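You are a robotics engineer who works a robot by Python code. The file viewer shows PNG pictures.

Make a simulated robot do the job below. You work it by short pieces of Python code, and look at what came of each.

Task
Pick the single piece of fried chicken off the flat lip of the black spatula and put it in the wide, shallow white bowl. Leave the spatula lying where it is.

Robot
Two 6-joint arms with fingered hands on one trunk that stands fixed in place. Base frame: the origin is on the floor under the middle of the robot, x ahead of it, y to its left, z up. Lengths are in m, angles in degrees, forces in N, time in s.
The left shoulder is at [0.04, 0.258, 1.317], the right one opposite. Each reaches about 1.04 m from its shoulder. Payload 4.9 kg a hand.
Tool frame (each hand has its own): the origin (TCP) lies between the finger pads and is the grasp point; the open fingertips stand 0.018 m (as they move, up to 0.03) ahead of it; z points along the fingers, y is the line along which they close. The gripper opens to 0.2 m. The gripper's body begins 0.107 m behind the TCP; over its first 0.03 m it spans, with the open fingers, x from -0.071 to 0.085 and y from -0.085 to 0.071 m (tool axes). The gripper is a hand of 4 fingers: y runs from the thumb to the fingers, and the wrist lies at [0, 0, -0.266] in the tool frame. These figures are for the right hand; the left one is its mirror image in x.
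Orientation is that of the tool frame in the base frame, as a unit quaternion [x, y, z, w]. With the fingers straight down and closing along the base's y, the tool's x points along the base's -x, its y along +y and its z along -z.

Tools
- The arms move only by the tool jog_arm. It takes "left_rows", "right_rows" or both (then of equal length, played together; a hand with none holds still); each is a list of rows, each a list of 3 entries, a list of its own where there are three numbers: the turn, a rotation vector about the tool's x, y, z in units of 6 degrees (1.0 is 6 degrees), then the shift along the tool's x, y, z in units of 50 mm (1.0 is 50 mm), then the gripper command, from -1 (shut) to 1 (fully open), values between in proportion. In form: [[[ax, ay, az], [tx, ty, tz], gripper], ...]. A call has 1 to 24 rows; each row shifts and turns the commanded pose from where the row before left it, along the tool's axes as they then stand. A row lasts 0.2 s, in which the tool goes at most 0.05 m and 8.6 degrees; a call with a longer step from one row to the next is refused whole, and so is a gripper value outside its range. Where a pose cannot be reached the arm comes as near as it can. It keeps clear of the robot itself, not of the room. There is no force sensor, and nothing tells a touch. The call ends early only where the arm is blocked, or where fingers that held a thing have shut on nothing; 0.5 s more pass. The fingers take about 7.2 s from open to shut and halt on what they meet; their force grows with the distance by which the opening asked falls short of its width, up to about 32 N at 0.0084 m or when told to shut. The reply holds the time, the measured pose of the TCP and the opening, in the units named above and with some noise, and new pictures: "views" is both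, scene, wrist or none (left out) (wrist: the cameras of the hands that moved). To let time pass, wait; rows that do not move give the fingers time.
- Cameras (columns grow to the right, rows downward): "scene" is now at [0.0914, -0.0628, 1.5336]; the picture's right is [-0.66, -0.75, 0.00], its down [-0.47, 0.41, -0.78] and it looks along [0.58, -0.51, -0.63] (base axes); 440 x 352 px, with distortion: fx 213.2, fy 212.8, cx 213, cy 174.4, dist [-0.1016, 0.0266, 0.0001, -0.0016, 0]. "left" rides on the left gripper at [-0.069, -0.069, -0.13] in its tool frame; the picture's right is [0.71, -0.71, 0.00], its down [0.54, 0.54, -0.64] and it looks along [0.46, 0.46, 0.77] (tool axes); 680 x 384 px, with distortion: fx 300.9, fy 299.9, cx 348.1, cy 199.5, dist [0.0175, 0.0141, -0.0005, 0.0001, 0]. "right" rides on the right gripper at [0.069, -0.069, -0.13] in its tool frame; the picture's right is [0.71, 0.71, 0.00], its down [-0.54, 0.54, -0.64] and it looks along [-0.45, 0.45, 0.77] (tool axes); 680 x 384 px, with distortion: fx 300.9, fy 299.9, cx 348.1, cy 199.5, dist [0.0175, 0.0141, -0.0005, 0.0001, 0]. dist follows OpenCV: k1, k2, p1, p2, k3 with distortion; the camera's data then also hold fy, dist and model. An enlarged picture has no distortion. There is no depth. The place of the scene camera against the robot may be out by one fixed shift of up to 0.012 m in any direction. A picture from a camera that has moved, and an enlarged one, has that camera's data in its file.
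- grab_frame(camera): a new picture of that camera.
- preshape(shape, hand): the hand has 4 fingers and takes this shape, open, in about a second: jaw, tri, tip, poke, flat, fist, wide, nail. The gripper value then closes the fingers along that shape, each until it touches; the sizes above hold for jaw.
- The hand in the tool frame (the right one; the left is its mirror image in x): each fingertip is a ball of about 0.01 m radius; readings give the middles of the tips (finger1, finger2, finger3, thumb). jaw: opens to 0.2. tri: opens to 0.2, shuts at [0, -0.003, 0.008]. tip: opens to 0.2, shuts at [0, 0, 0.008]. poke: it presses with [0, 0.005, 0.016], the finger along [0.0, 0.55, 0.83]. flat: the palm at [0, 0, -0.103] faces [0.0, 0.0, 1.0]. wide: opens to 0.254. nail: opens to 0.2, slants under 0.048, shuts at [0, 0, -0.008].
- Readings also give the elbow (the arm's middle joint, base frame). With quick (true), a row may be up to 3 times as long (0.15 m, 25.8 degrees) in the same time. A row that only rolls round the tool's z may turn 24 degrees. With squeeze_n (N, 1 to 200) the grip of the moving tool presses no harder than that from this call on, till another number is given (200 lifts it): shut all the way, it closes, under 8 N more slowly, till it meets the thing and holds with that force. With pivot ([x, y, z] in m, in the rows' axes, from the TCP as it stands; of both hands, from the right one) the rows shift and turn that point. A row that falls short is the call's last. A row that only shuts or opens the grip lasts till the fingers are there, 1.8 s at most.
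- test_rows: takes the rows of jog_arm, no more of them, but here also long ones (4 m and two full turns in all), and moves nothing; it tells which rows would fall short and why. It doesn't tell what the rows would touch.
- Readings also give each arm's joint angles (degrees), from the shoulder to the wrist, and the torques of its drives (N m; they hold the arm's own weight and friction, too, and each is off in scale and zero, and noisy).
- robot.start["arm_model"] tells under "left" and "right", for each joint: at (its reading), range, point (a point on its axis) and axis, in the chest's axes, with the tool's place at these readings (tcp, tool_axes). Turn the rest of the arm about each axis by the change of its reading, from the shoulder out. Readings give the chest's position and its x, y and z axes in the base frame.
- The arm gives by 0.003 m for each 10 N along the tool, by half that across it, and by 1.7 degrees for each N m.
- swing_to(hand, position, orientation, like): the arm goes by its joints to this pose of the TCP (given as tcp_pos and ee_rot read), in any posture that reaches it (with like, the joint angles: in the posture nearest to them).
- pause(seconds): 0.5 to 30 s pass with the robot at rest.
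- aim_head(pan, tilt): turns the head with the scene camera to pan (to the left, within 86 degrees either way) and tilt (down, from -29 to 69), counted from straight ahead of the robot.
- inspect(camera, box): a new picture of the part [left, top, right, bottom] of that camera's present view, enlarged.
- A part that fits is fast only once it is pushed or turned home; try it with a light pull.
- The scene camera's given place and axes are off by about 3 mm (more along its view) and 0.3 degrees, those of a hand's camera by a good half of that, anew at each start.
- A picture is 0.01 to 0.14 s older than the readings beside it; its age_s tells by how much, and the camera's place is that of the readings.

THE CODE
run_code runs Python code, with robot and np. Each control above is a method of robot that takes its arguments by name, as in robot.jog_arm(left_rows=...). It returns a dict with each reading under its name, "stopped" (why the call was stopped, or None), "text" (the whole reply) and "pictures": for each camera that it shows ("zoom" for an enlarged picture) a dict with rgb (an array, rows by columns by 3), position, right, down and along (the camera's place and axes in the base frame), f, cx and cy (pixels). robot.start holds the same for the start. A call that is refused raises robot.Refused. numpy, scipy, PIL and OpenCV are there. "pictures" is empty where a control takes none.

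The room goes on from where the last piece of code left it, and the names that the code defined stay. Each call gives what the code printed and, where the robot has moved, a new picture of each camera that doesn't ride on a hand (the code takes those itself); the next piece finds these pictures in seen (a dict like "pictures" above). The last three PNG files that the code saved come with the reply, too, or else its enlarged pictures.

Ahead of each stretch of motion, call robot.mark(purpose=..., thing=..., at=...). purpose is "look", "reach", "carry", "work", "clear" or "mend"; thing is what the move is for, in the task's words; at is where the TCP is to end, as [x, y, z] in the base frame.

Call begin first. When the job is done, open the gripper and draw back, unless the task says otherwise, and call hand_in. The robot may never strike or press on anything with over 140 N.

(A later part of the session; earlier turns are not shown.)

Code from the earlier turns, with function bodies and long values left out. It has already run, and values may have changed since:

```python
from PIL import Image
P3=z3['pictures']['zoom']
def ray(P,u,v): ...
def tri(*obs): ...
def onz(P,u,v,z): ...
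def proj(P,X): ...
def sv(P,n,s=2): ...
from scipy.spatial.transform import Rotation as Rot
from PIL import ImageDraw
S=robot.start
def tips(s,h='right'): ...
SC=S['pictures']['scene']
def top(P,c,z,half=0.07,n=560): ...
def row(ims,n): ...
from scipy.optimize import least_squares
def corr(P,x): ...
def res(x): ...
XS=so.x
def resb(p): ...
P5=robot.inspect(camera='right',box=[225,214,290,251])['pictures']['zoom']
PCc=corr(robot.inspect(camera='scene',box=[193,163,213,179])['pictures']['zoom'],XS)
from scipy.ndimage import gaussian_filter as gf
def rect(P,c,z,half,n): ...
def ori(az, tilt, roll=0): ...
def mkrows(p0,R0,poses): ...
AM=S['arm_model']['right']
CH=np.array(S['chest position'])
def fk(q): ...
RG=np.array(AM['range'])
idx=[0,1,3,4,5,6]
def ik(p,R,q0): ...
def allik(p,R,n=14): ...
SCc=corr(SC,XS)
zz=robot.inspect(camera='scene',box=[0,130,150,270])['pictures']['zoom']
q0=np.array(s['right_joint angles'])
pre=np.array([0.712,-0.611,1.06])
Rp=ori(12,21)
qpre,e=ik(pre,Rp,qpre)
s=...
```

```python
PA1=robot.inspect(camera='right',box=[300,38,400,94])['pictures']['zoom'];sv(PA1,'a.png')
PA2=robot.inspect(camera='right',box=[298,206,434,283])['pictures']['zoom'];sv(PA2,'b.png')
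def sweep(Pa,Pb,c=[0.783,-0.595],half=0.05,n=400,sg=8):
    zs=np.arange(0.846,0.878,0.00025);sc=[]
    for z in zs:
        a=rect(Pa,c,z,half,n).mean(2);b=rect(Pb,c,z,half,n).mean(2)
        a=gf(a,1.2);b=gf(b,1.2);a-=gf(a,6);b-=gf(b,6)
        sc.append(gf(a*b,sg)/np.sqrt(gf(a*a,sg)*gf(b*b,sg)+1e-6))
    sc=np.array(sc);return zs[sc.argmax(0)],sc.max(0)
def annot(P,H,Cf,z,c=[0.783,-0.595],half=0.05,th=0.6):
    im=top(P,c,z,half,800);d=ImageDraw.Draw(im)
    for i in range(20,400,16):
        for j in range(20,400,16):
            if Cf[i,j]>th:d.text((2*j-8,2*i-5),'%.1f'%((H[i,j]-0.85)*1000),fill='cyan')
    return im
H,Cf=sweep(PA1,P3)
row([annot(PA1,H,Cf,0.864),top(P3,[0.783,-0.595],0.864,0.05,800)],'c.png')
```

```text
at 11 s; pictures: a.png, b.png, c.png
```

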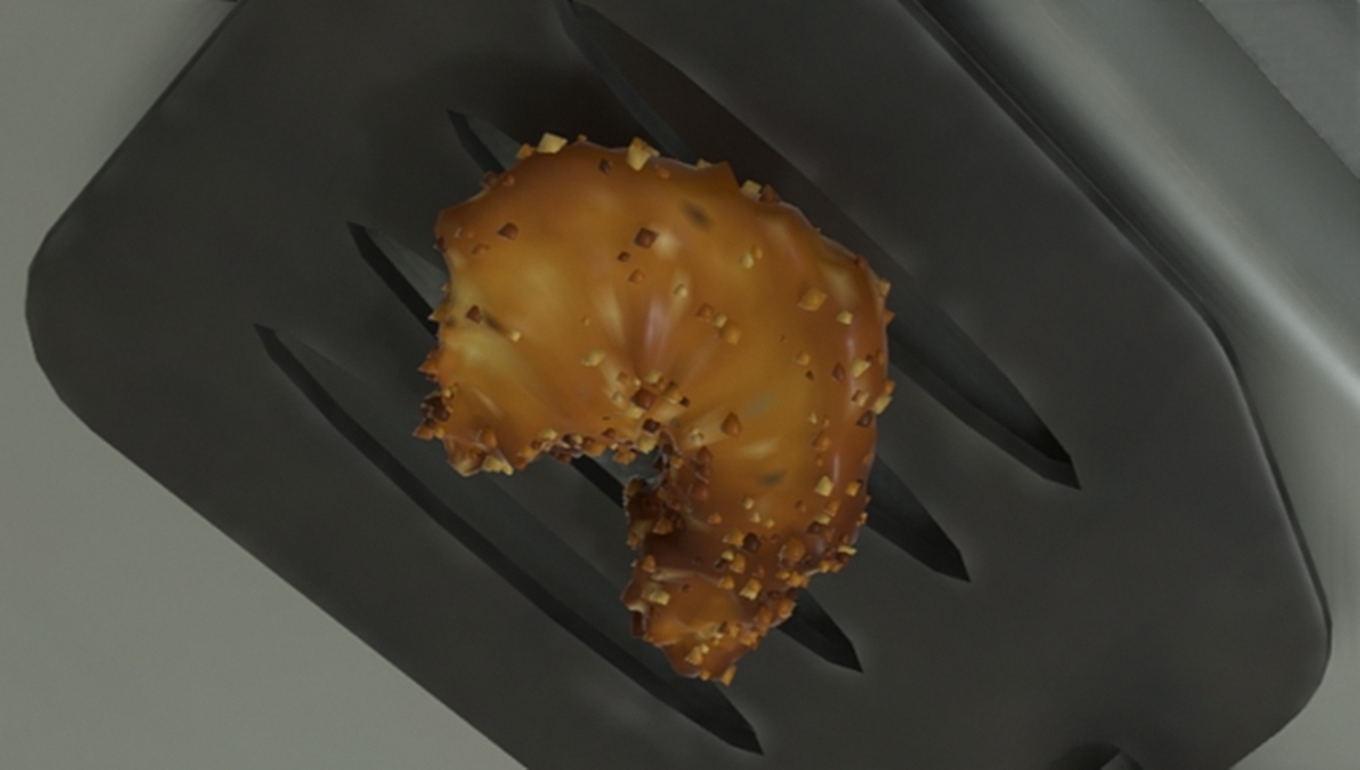

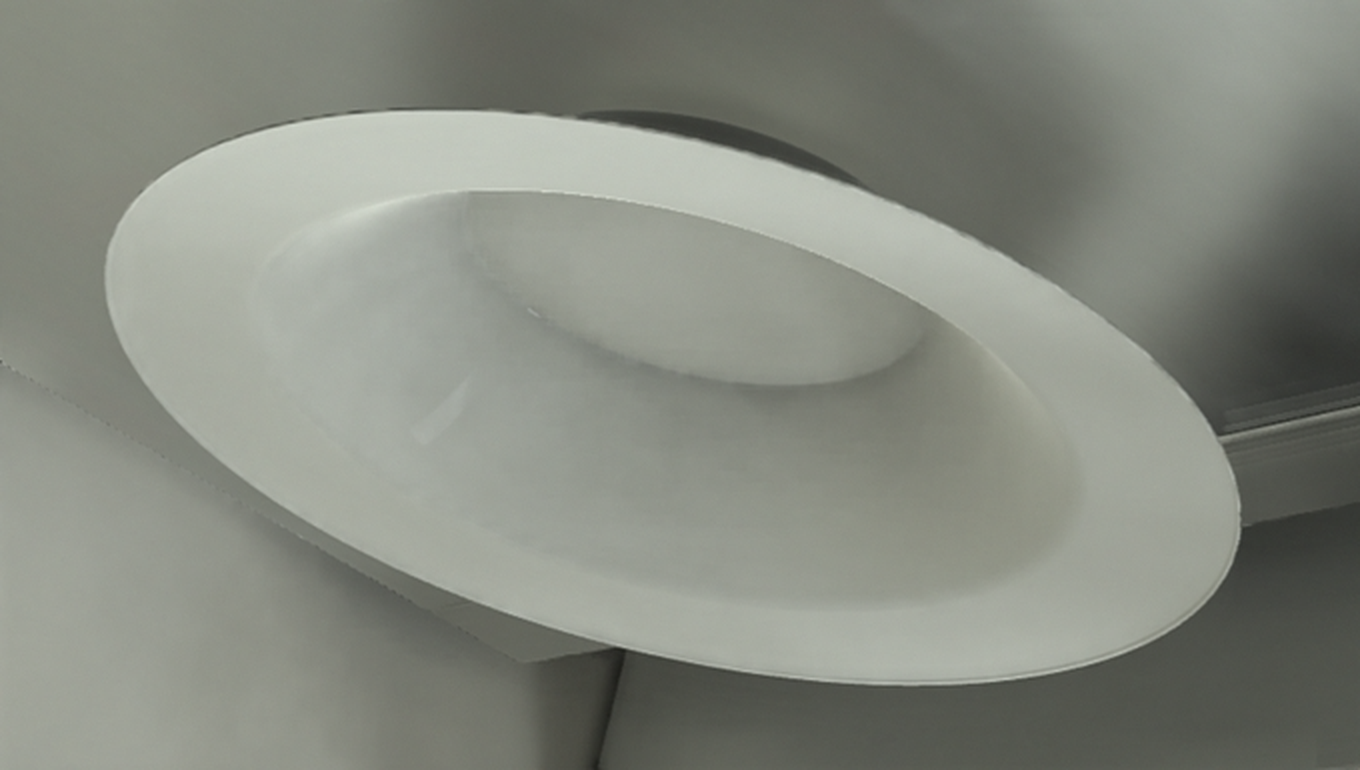

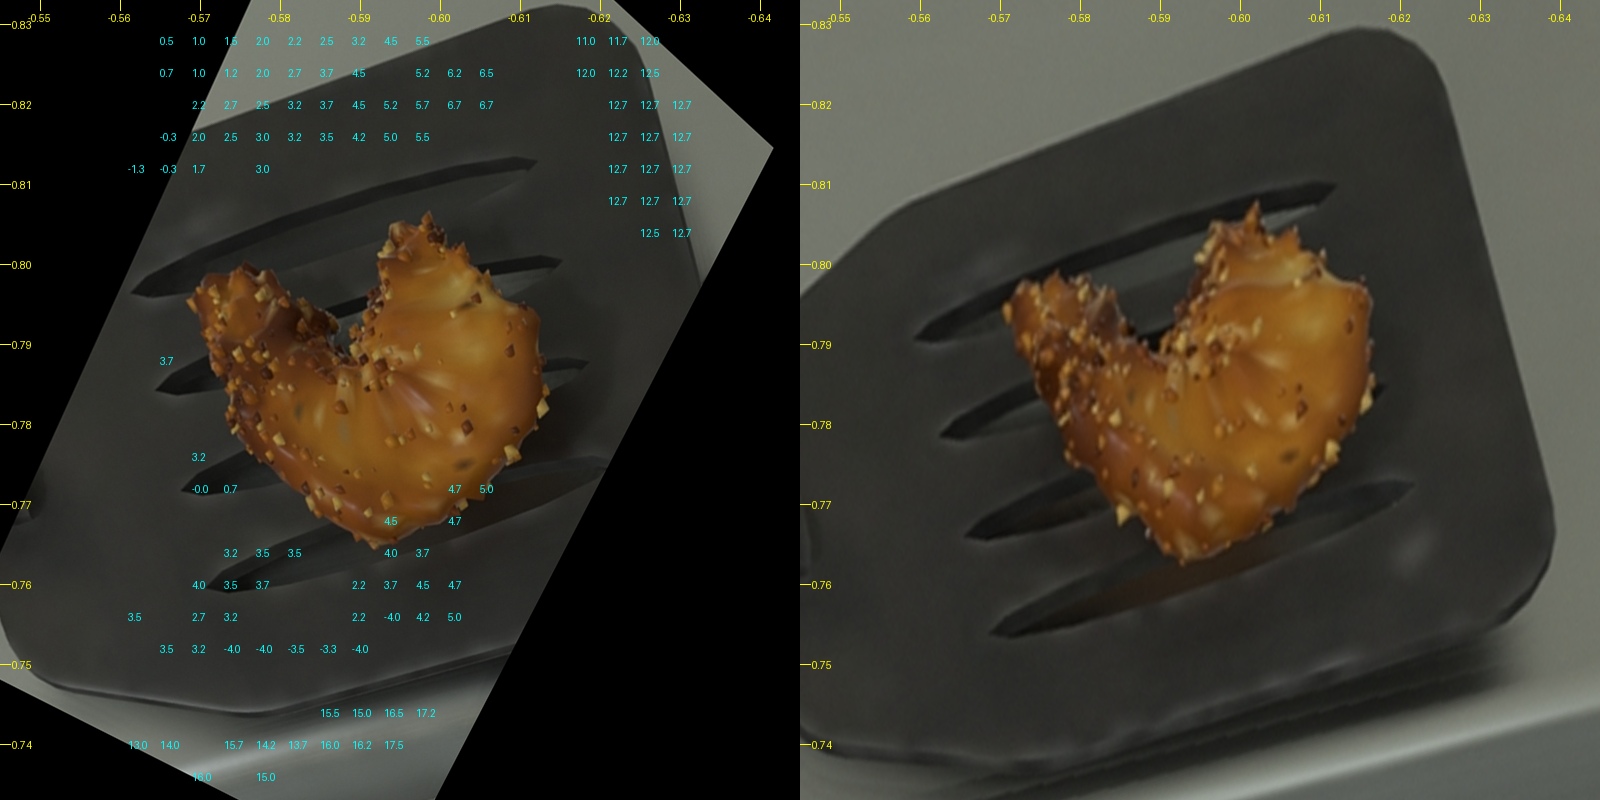

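```python
from scipy.spatial.transform import Slerp
sA=s
def path(p0,R0,p1,R1,n,g0,g1=None):
    sl=Slerp([0,1],Rot.concatenate([R0,R1]));out=[]
    for k in range(1,n+1):
        u=k/n;a=u*u*(3-2*u);out.append((np.array(p0)+(np.array(p1)-p0)*a,sl(a),g0 if g1 is None else g0+(g1-g0)*u))
    return out
Rg=Rot.from_rotvec(-np.radians(4)*np.array([np.cos(np.radians(10)),np.sin(np.radians(10)),0]))*ori(10,20)
print(Rg.as_matrix().T.round(3))
zt=Rg.apply([0,0,1]);G=np.array([0.7865,-0.5925,0.867])-0.008*zt
p1=G-0.04*zt
rows=mkrows(pre,Rp,path(pre,Rp,p1,Rg,24,-0.4))
t=robot.test_rows(right_rows=rows)['text'];print(t)
if 'fall short' not in t or 'no row' in t:
    robot.mark(purpose='reach',thing='piece of fried chicken',at=G.tolist())
    s=robot.jog_arm(right_rows=rows,views='wrist');cp,cR=p1,Rg
    def show(s):print(s['stopped'],[ (k,s[k]) for k in s if k.startswith('right_')])
    show(s);sv(s['pictures']['right'],'a.png')
```

```text
[[-0.921 -0.187 -0.341]
 [-0.173  0.982 -0.07 ]
 [ 0.348 -0.005 -0.937]]
every row is in reach
right fingertips at the last pose, as now bent (base frame): [[0.631, -0.62, 0.875], [0.754, -0.485, 0.897], [0.9, -0.565, 0.974], [0.791, -0.7, 0.913]]
None [('right_tcp_pos', [0.7686, -0.5929, 0.9125]), ('right_ee_rot', [-0.094, 0.98, -0.019, 0.175]), ('right_finger_gap', 0.0605), ('right_shape', 'tip'), ('right_fingertips', [[0.1442, -0.001, -0.0108], [0.0003, 0.0387, 0.0079], [-0.1438, 0.0003, -0.01], [-0.0001, -0.0403, 0.0071]]), ('right_joint angles', [49.4, 29.6, 0.0, 46.0, 54.5, -95.5, -92.4]), ('right_joint torques', [28.95, 10.26, 0.99, 13.27, -0.15, 0.68, 0.13]), ('right_elbow', [0.3065, -0.4435, 1.1314])]
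at 18 s; pictures: scene, a.png
```

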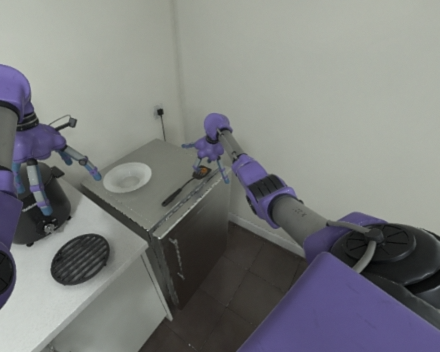

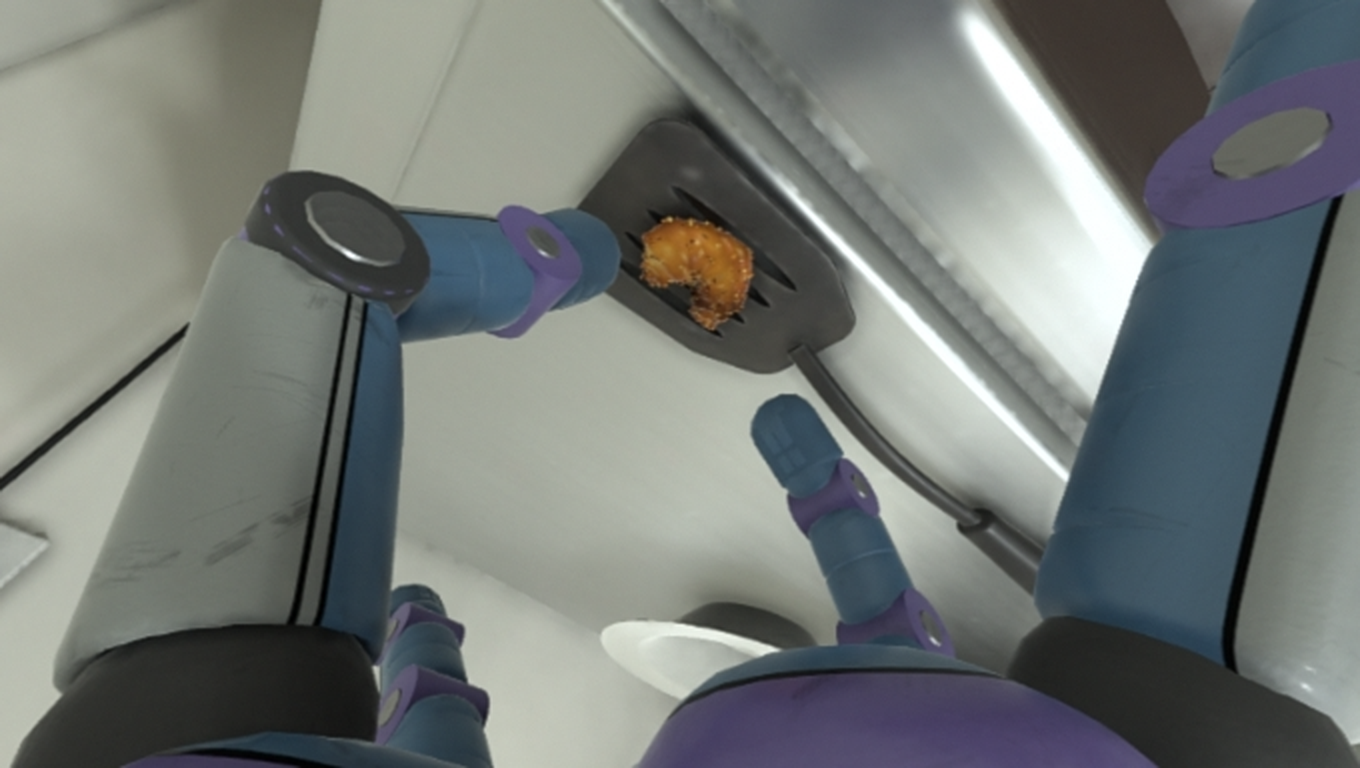

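```python
sB=s;PBf=s['pictures']['right']
PB1=robot.inspect(camera='right',box=[270,85,430,175])['pictures']['zoom'];sv(PB1,'a.png')
sv(P5,'b.png')
PS2=corr(robot.inspect(camera='scene',box=[174,134,242,188])['pictures']['zoom'],XS);sv(PS2,'c.png')
```

```text
at 18 s; pictures: a.png, b.png, c.png
```

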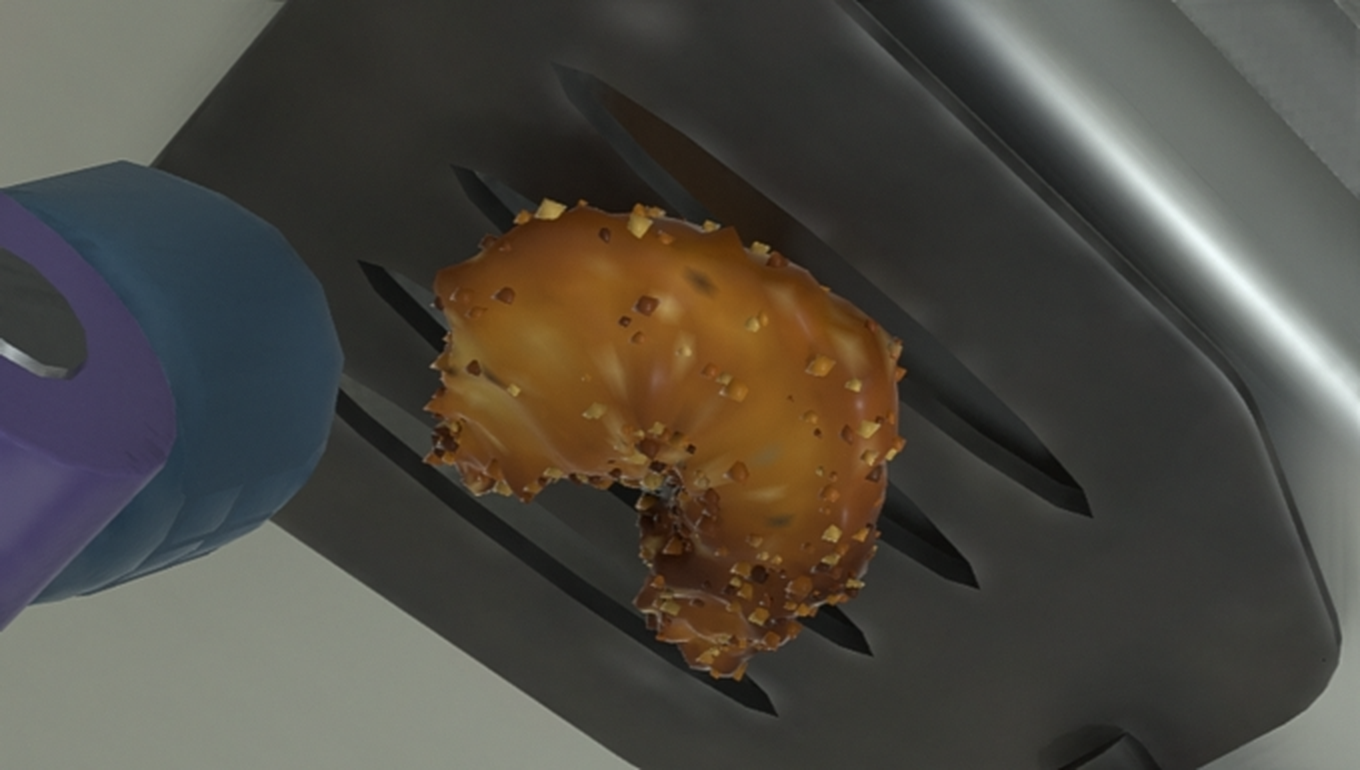

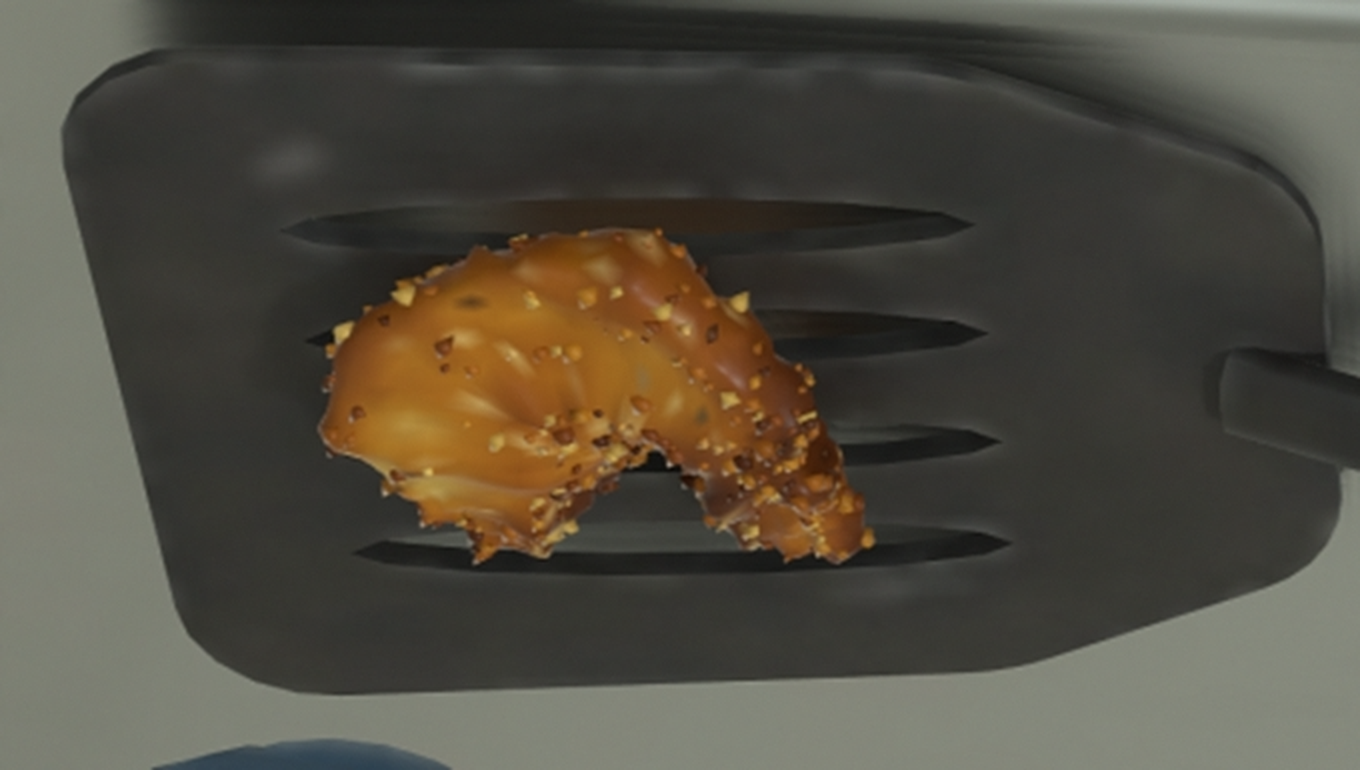

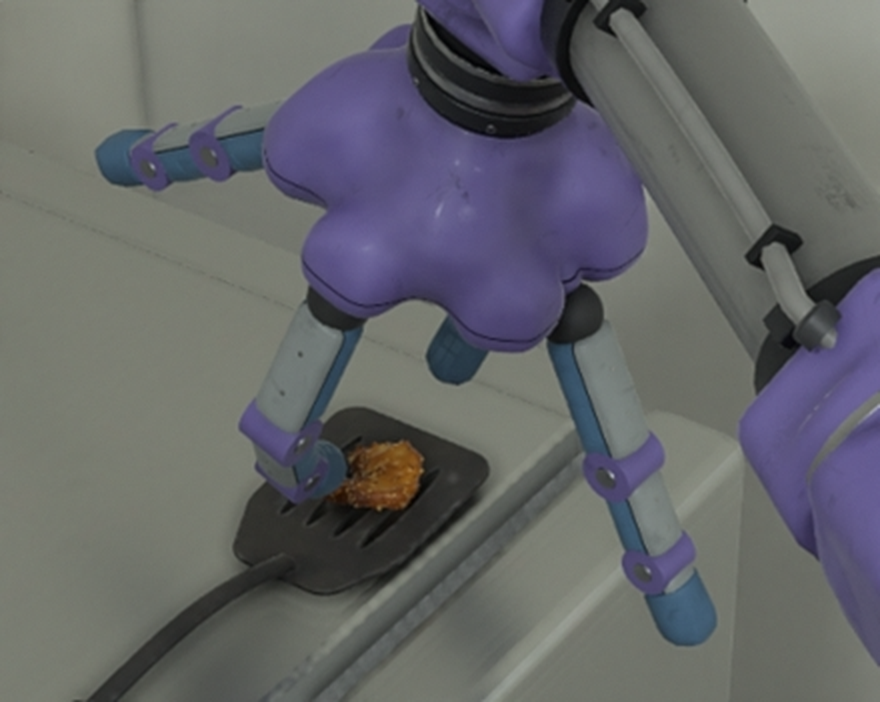

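```python
F={'s1':[(973,224),(1080,489),(1093,518)],'s2':[(988,333),(970,582),(980,589)],'s3':[(1001,441),(863,672),(874,656)],'s4':[(1012,543),(764,755),(778,716)],
't1':[(281,231),None,(552,62)],'t2':[(305,341),(447,110),(451,165)],'t3':[None,(347,221),(358,260)],'t4':[(353,552),(254,324),None],
'c1':[(444,346),(646,238),(647,305)],'c2':[(357,413),(508,231),(505,295)],'c3':[(587,297),(813,298),(820,367)],'c4':[(729,399),(824,486),(831,535)],
'c5':[(343,331),(551,144),(550,210)],'c6':[(403,293),(640,155),(639,226)],'c7':[(867,540),(727,676),(738,671)],'c8':[(740,301),(881,404),None],'c9':[(743,462),(751,542),(760,574)],'c10':[(640,405),(731,424),(739,471)],'c11':[(478,561),(416,433),(425,460)]}
V=[P5,PA1,PB1]
def mc(P,m,e=np.zeros(6)):
    B=np.array([P['right'],P['down'],P['along']]).T
    return corr(P,np.r_[B@m[:3],B@m[3:]]+e)
names=list(F);X0=np.array([tri(*[(V[i],o[0]/2-.25,o[1]/2-.25) for i,o in enumerate(F[n]) if o])[0] for n in names])
def rs(x):
    m=x[:6];E=x[6:24].reshape(3,6);X=x[24:].reshape(-1,3);r=[]
    for i in range(3):
        Q=mc(V[i],m,E[i])
        for k,n in enumerate(names):
            if F[n][i]:r+=list((proj(Q,X[k])-(np.array(F[n][i])/2-.25))/1.0)
    return np.r_[r,m[:3]/0.002,m[3:]/0.003,(E[:,:3]/0.0003).ravel(),(E[:,3:]/0.001).ravel()]
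so=least_squares(rs,np.r_[np.zeros(24),X0.ravel()],x_scale=1e-3);M=so.x[:6];E=so.x[6:24].reshape(3,6);XX=so.x[24:].reshape(-1,3)
cov=np.linalg.inv(so.jac.T@so.jac);print(M.round(4),E.round(4),so.cost,np.sqrt(np.diag(cov))[24:27])
for n,a,b in zip(names,XX,X0):print(n,a.round(4),b)
# fingertip check in the hand camera
ims=[]
for i in(1,3):
    X=tips(sB)[i];u,v=proj(PBf,X)
    P=robot.inspect(camera='right',box=[int(u-64),int(v-36),int(u+64),int(v+36)])['pictures']['zoom']
    im=Image.fromarray(P['rgb']);d=ImageDraw.Draw(im)
    for Q,col in((P,'red'),(mc(P,M),'yellow')):
        c=proj(Q,X);rr=Q['f']*0.01/((X-Q['position'])@Q['along']);d.ellipse([c[0]-rr,c[1]-rr,c[0]+rr,c[1]+rr],outline=col)
    ims.append(im)
row(ims,'a.png')
row([top(mc(PA1,M,E[1]),[0.785,-0.593],0.863,0.04,640),top(mc(PB1,M,E[2]),[0.785,-0.593],0.863,0.04,640)],'b.png')
Q=mc(PBf,M,E[2]);print('door edge',onz(Q,497,3,0.845),onz(Q,572,90,0.845))
```

```text
[ 0.0008  0.0001 -0.0012  0.0011 -0.0003 -0.0015] [[ 0.      0.      0.0001  0.0003 -0.0003 -0.0002]
 [ 0.0001 -0.0002 -0.0001 -0.001  -0.     -0.0002]
 [-0.0001  0.0002  0.      0.0003  0.      0.0003]] 5.523373390751301 [0.00127519 0.00150171 0.00227715]
s1 [ 0.7623 -0.5683  0.856 ] [ 0.7632 -0.5682  0.856 ]
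s2 [ 0.7749 -0.565   0.8558] [ 0.7757 -0.5649  0.8559]
s3 [ 0.7877 -0.5617  0.8558] [ 0.7885 -0.5616  0.8559]
s4 [ 0.8002 -0.5586  0.8559] [ 0.8009 -0.5585  0.8561]
t1 [ 0.7762 -0.6219  0.8607] [ 0.7773 -0.6221  0.8602]
t2 [ 0.7887 -0.6187  0.8608] [ 0.7893 -0.6185  0.861 ]
t3 [ 0.8015 -0.6154  0.8608] [ 0.8033 -0.6146  0.8596]
t4 [ 0.8143 -0.6121  0.8605] [ 0.814  -0.6119  0.8614]
c1 [ 0.7751 -0.6064  0.8701] [ 0.7759 -0.6063  0.8701]
c2 [ 0.7838 -0.6121  0.8714] [ 0.7844 -0.612   0.8715]
c3 [ 0.7667 -0.5963  0.8691] [ 0.7675 -0.5962  0.8691]
c4 [ 0.7735 -0.5836  0.8705] [ 0.7743 -0.5835  0.8705]
c5 [ 0.7791 -0.6148  0.8673] [ 0.7798 -0.6147  0.8675]
c6 [ 0.7739 -0.6107  0.8667] [ 0.7746 -0.6106  0.8668]
c7 [ 0.7936 -0.5704  0.8647] [ 0.7943 -0.5703  0.8648]
c8 [ 0.7692 -0.5848  0.8638] [ 0.7692 -0.5846  0.8645]
c9 [ 0.7823 -0.5815  0.869 ] [ 0.783  -0.5814  0.8691]
c10 [ 0.7782 -0.5906  0.8689] [ 0.779  -0.5905  0.8689]
c11 [ 0.8028 -0.601   0.868 ] [ 0.8033 -0.601   0.8682]
door edge [ 0.68735784 -0.61752744  0.845     ] [ 0.66757321 -0.55990139  0.845     ]
at 18 s; pictures: a.png, b.png
```

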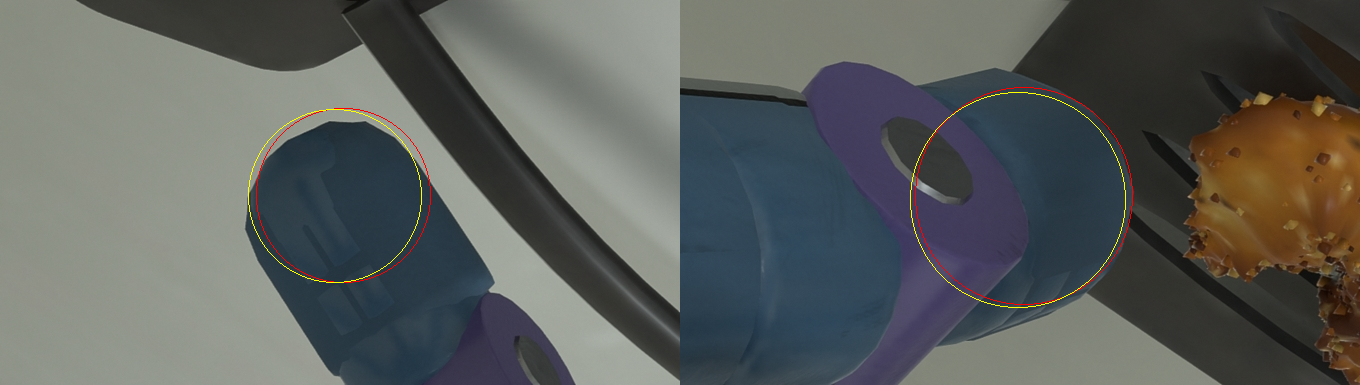

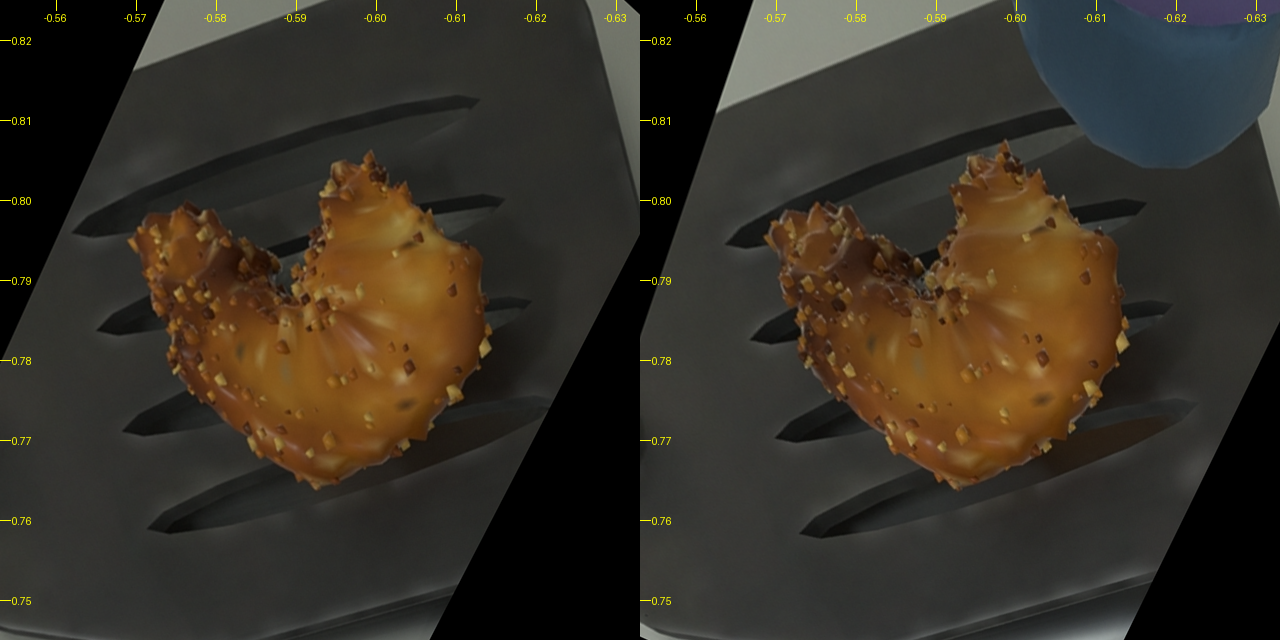

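```python
az=7.5
Rg=Rot.from_rotvec(-np.radians(5.5)*np.array([np.cos(np.radians(az)),np.sin(np.radians(az)),0]))*ori(az,20)
zt=Rg.apply([0,0,1]);G=np.array([0.785,-0.593,0.8692])-0.0077*zt
rows=mkrows(cp,cR,path(cp,cR,G,Rg,7,-0.46))
t=robot.test_rows(right_rows=rows)['text'];print(t)
if t.startswith('every'):
    robot.mark(purpose='reach',thing='piece of fried chicken',at=G.tolist())
    s=robot.jog_arm(right_rows=rows,views='wrist');cp,cR=G,Rg
    show(s);print(tips(s));sv(s['pictures']['right'],'a.png')
    PG=robot.inspect(camera='right',box=[250,110,450,223])['pictures']['zoom']
    im=Image.fromarray(PG['rgb']).resize((1360,770),Image.LANCZOS);d=ImageDraw.Draw(im)
    for X in XX:
        c=proj(mc(PG,M),X)*2+.5;d.ellipse([c[0]-4,c[1]-4,c[0]+4,c[1]+4],outline='cyan')
    im.save('b.png')
    sv(robot.inspect(camera='scene',box=[184,158,220,187])['pictures']['zoom'],'c.png')
```

```text
every row is in reach
right fingertips at the last pose, as now bent (base frame): [[0.645, -0.615, 0.838], [0.78, -0.555, 0.866], [0.911, -0.57, 0.936], [0.79, -0.633, 0.873]]
None [('right_tcp_pos', [0.7836, -0.5932, 0.8783]), ('right_ee_rot', [-0.074, 0.981, -0.033, 0.177]), ('right_finger_gap', 0.0541), ('right_shape', 'tip'), ('right_fingertips', [[0.1465, 0.0002, -0.0132], [-0.0002, 0.0357, 0.0081], [-0.146, 0.0001, -0.0127], [-0.0001, -0.0371, 0.0082]]), ('right_joint angles', [51.7, 27.4, 0.0, 38.1, 47.3, -86.6, -95.3]), ('right_joint torques', [29.85, 9.11, 1.86, 12.14, -0.28, 0.65, 0.17]), ('right_elbow', [0.3193, -0.429, 1.1348])]
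[[ 0.64320712 -0.61546949  0.84047885]
 [ 0.78187209 -0.55824943  0.8675477 ]
 [ 0.91437107 -0.56971467  0.9401439 ]
 [ 0.79153141 -0.63011335  0.87403884]]
at 20 s; pictures: scene, a.png, b.png, c.png
```

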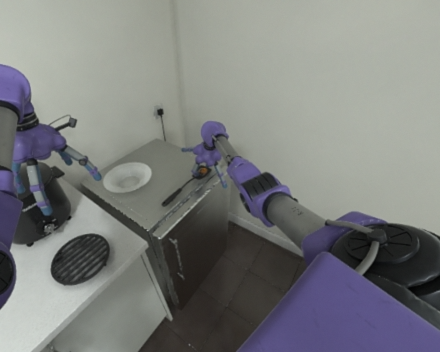

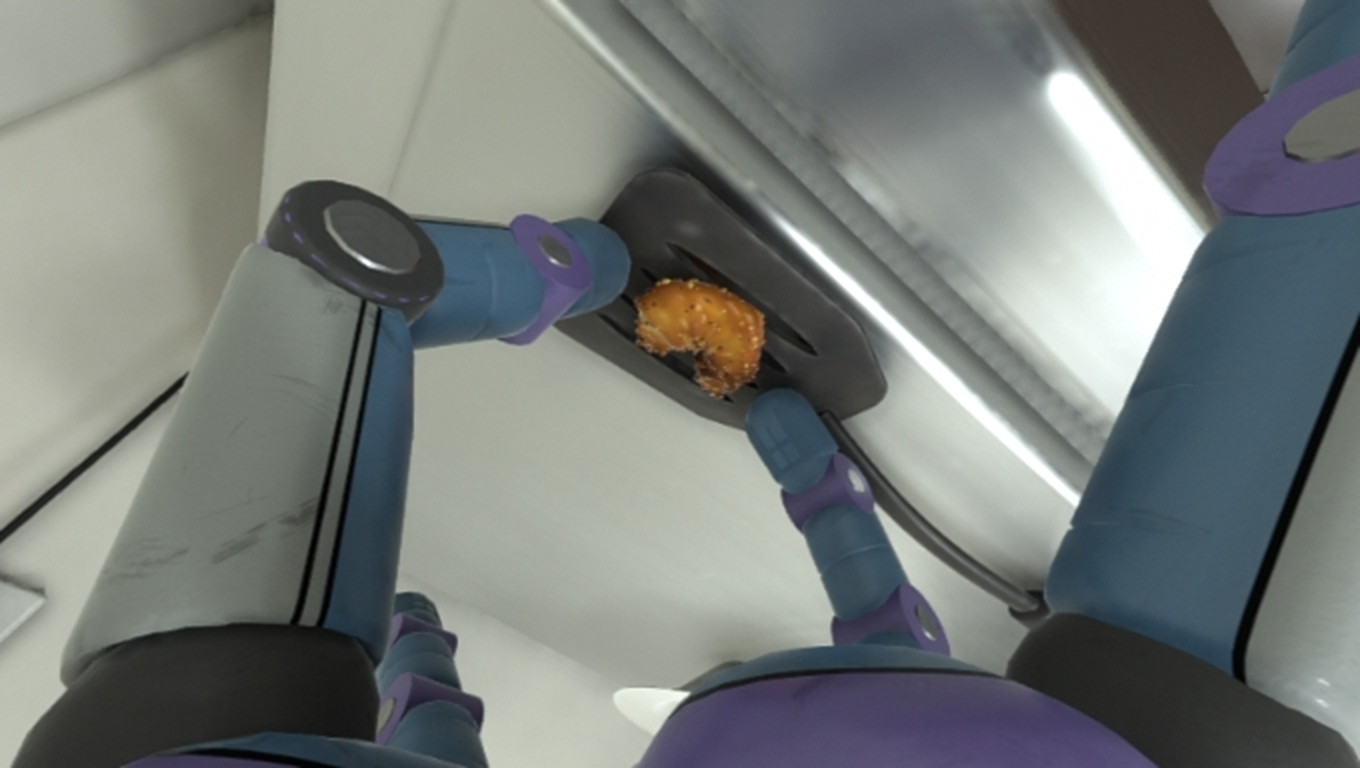

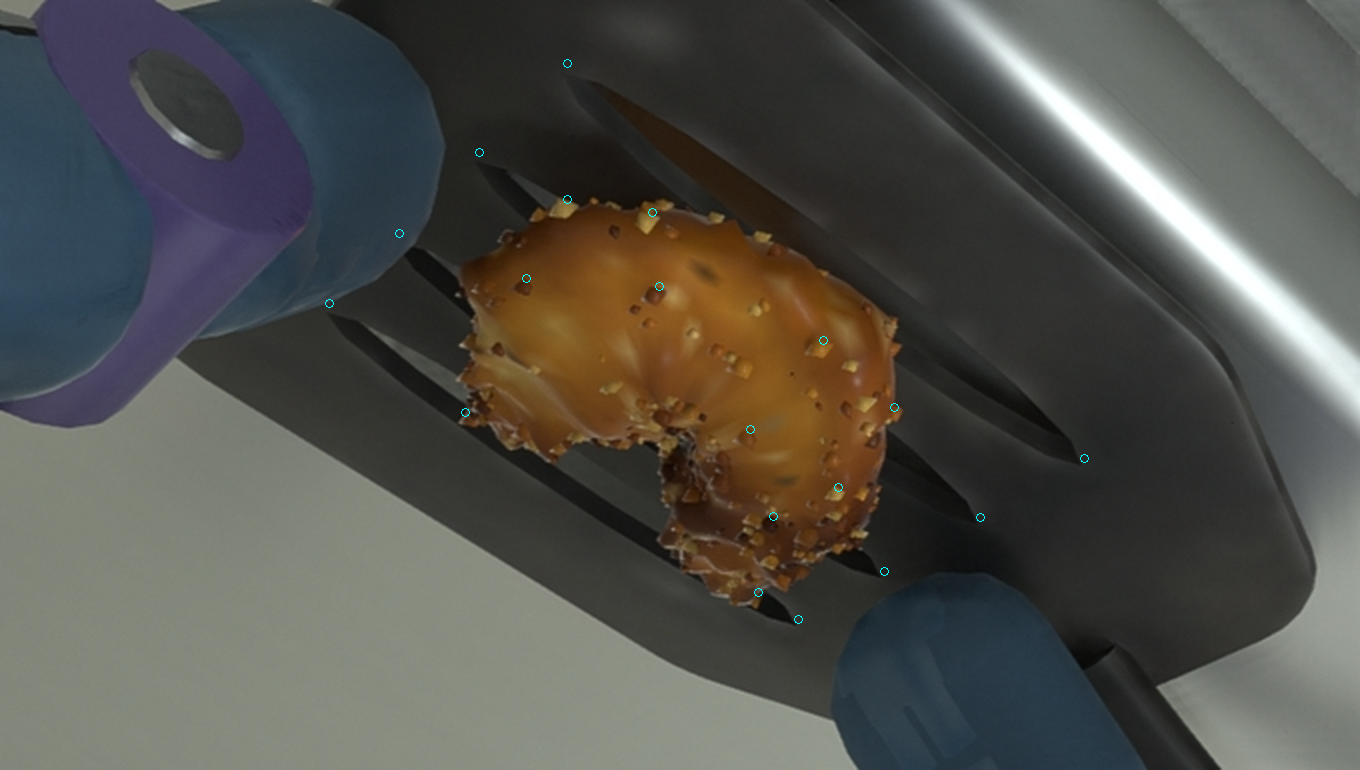

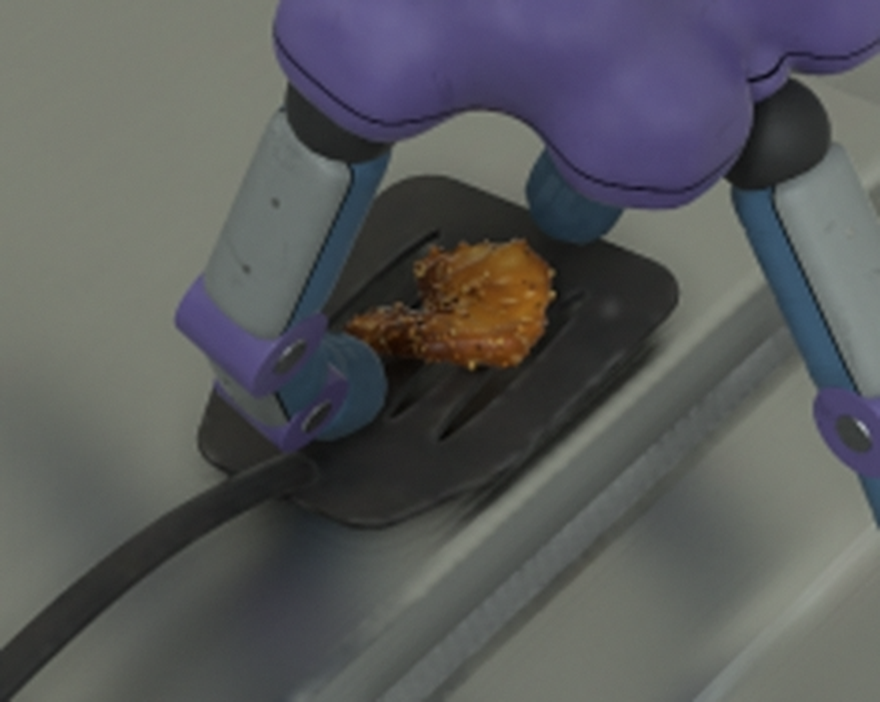

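```python
G2=G+np.array([-0.001,0,-0.0012])
rows=mkrows(cp,cR,[(G2,Rg,-1),(G2,Rg,-1)])
rows[1]=[[0,0,0],[0,0,0],-1]
rows+= [[[0,0,0],[0,0,0],-1]]*3
s=robot.jog_arm(right_rows=rows,squeeze_n=5,views='wrist');cp=G2
show(s);print(s['t'],tips(s))
def look():
    PG=robot.inspect(camera='right',box=[250,110,450,223])['pictures']['zoom']
    im=Image.fromarray(PG['rgb']).resize((1360,770),Image.LANCZOS);d=ImageDraw.Draw(im)
    for X in XX:
        c=proj(mc(PG,M),X)*2+.5;d.ellipse([c[0]-4,c[1]-4,c[0]+4,c[1]+4],outline='cyan')
    im.save('b.png');return PG
PG=look();sv(s['pictures']['right'],'a.png')
sv(robot.inspect(camera='scene',box=[184,158,220,187])['pictures']['zoom'],'c.png')
```

```text
None [('right_tcp_pos', [0.782, -0.5927, 0.8766]), ('right_ee_rot', [-0.073, 0.981, -0.034, 0.178]), ('right_finger_gap', 0.0323), ('right_shape', 'tip'), ('right_fingertips', [[0.138, 0.0007, -0.0076], [-0.001, 0.0252, 0.0075], [-0.14, 0.0002, -0.0074], [0.0, -0.0218, 0.0075]]), ('right_joint angles', [51.3, 27.4, 0.0, 38.6, 47.4, -86.6, -95.1]), ('right_joint torques', [29.33, 9.45, 1.42, 12.87, -0.19, 0.67, 0.17]), ('right_elbow', [0.315, -0.4287, 1.136])]
21.6 [[ 0.65142795 -0.61312395  0.83615187]
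 [ 0.78227858 -0.56797666  0.86760173]
 [ 0.90899595 -0.57046674  0.93166824]
 [ 0.78751204 -0.61452264  0.87161204]]
at 22 s; pictures: scene, b.png, a.png, c.png
```

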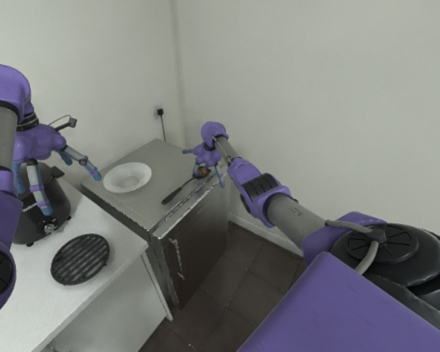

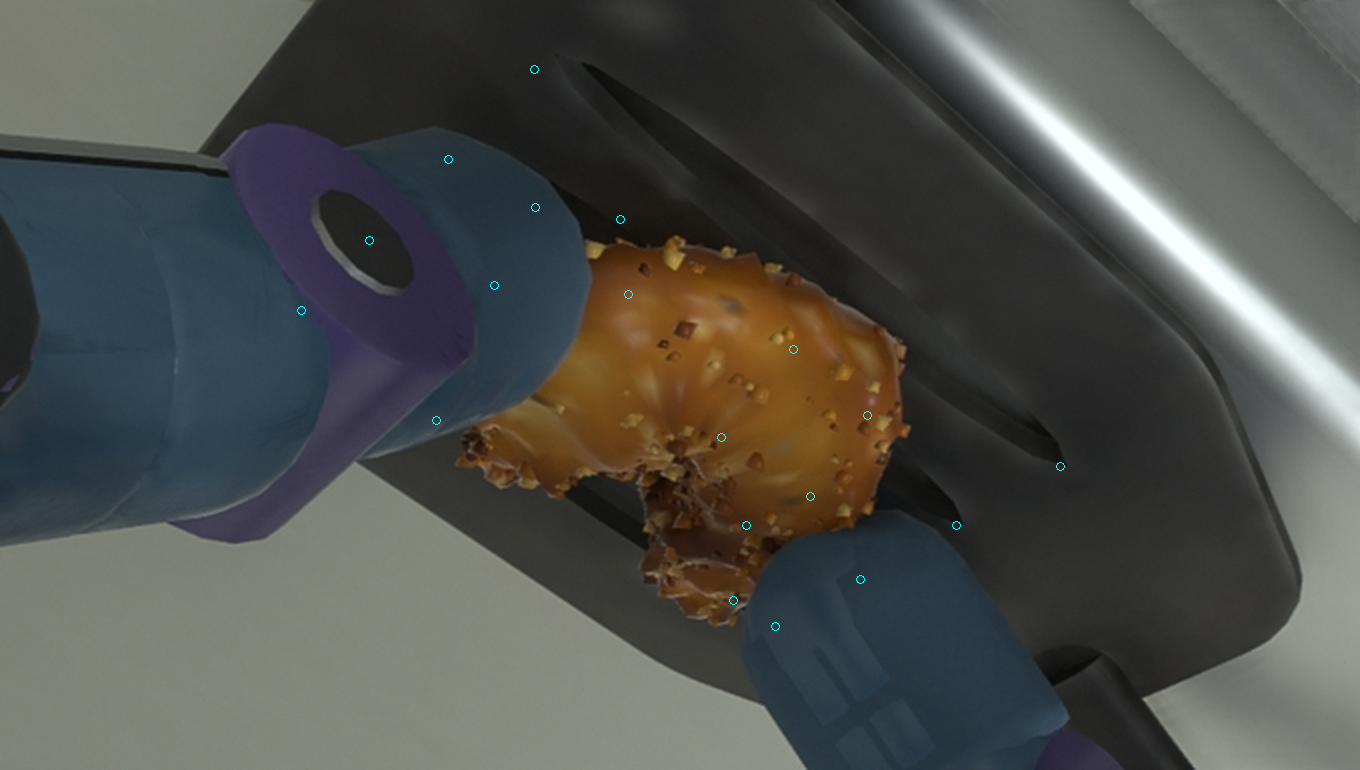

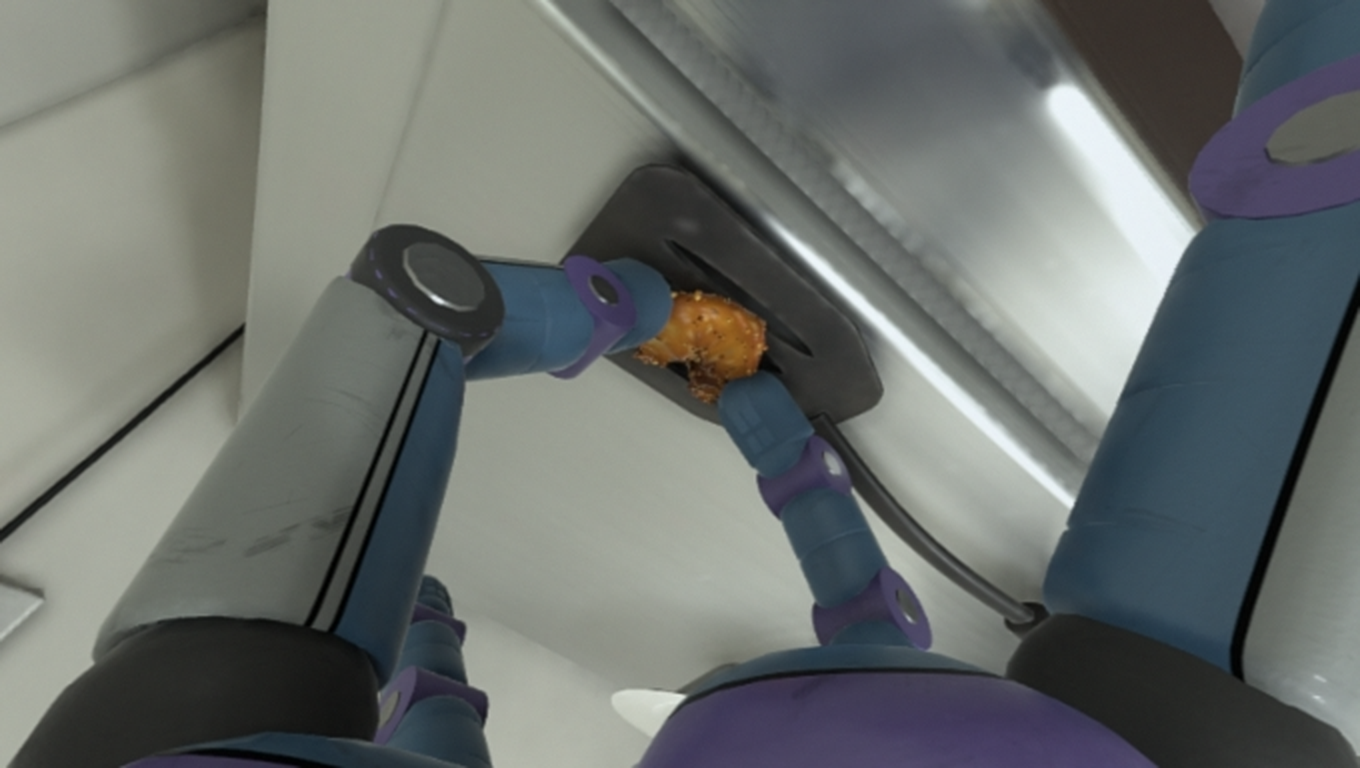

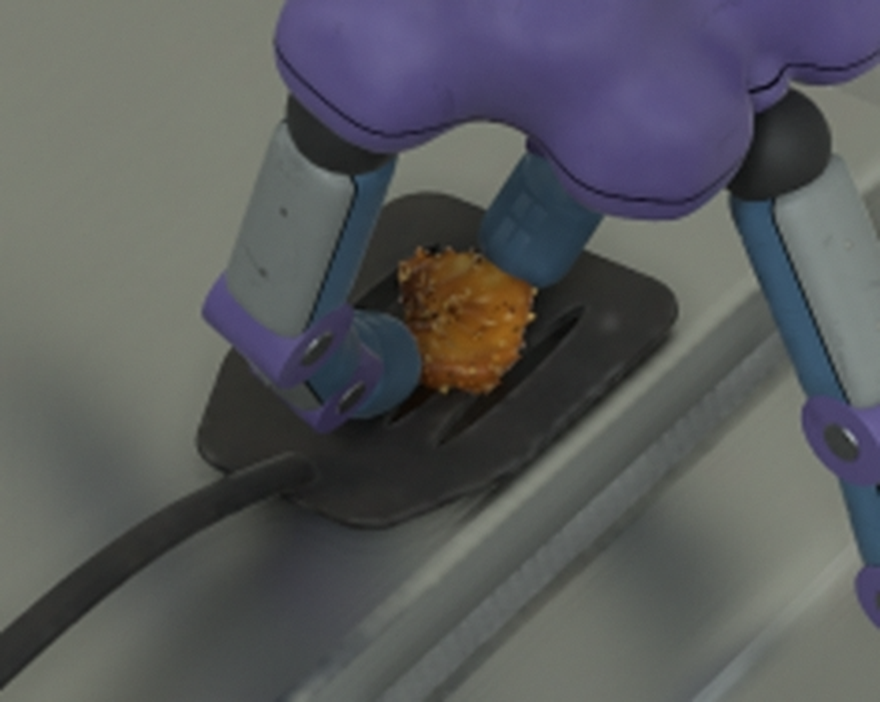

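```python
sC=s
D=dict(zip(names,XX))
def chpose(P,ob,extra=None):
    Q=mc(P,M);c=np.array([0.782,-0.594,0.866])
    def f(x):
        r=[]
        for n,uv in ob.items():r+=list(proj(Q,Rot.from_rotvec(x[3:]).apply(D[n]-c)+c+x[:3])-(np.array(uv)/2-.25))
        return r
    so=least_squares(f,np.zeros(6),x_scale=[1e-3]*3+[.05]*3,loss='soft_l1');x=so.x
    print(x[:3].round(4),np.degrees(x[3:]).round(1),np.round(so.fun,1))
    return lambda X:Rot.from_rotvec(x[3:]).inv().apply(X-c-x[:3])+c
inv=chpose(PG,{'c1':(685,329),'c3':(843,372),'c4':(843,511),'c5':(594,250),'c6':(673,259),'c10':(755,461),'c11':(457,464),'c9':(771,546),'c7':(731,621)})
print(inv(tips(sC)[1]),inv(tips(sC)[3]))
g=robot.grab_frame(camera='right');print(g['text'])
sv(robot.inspect(camera='scene',box=[150,150,230,214])['pictures']['zoom'],'a.png')
Pn=robot.inspect(camera='scene',box=[193,163,213,179])['pictures']['zoom']
row([Image.fromarray(p['rgb']).resize((880,702),Image.LANCZOS) for p in (PCc,Pn)],'b.png')
```

```text
[ 0.0034  0.0064 -0.0042] [ -3.9 -10.   -4.7] [ 0.3 -0.  -0.7  0.2  0.1  0.2 -1.3 -0.1  1.3 -0.5  0.6  0.5  0.2  0.3 -0.9 -0.5  0.1 -0.1]
[ 0.77847015 -0.57509241  0.87368432] [ 0.78784584 -0.62115664  0.87325626]
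taken
at 22 s; pictures: a.png, b.png
```

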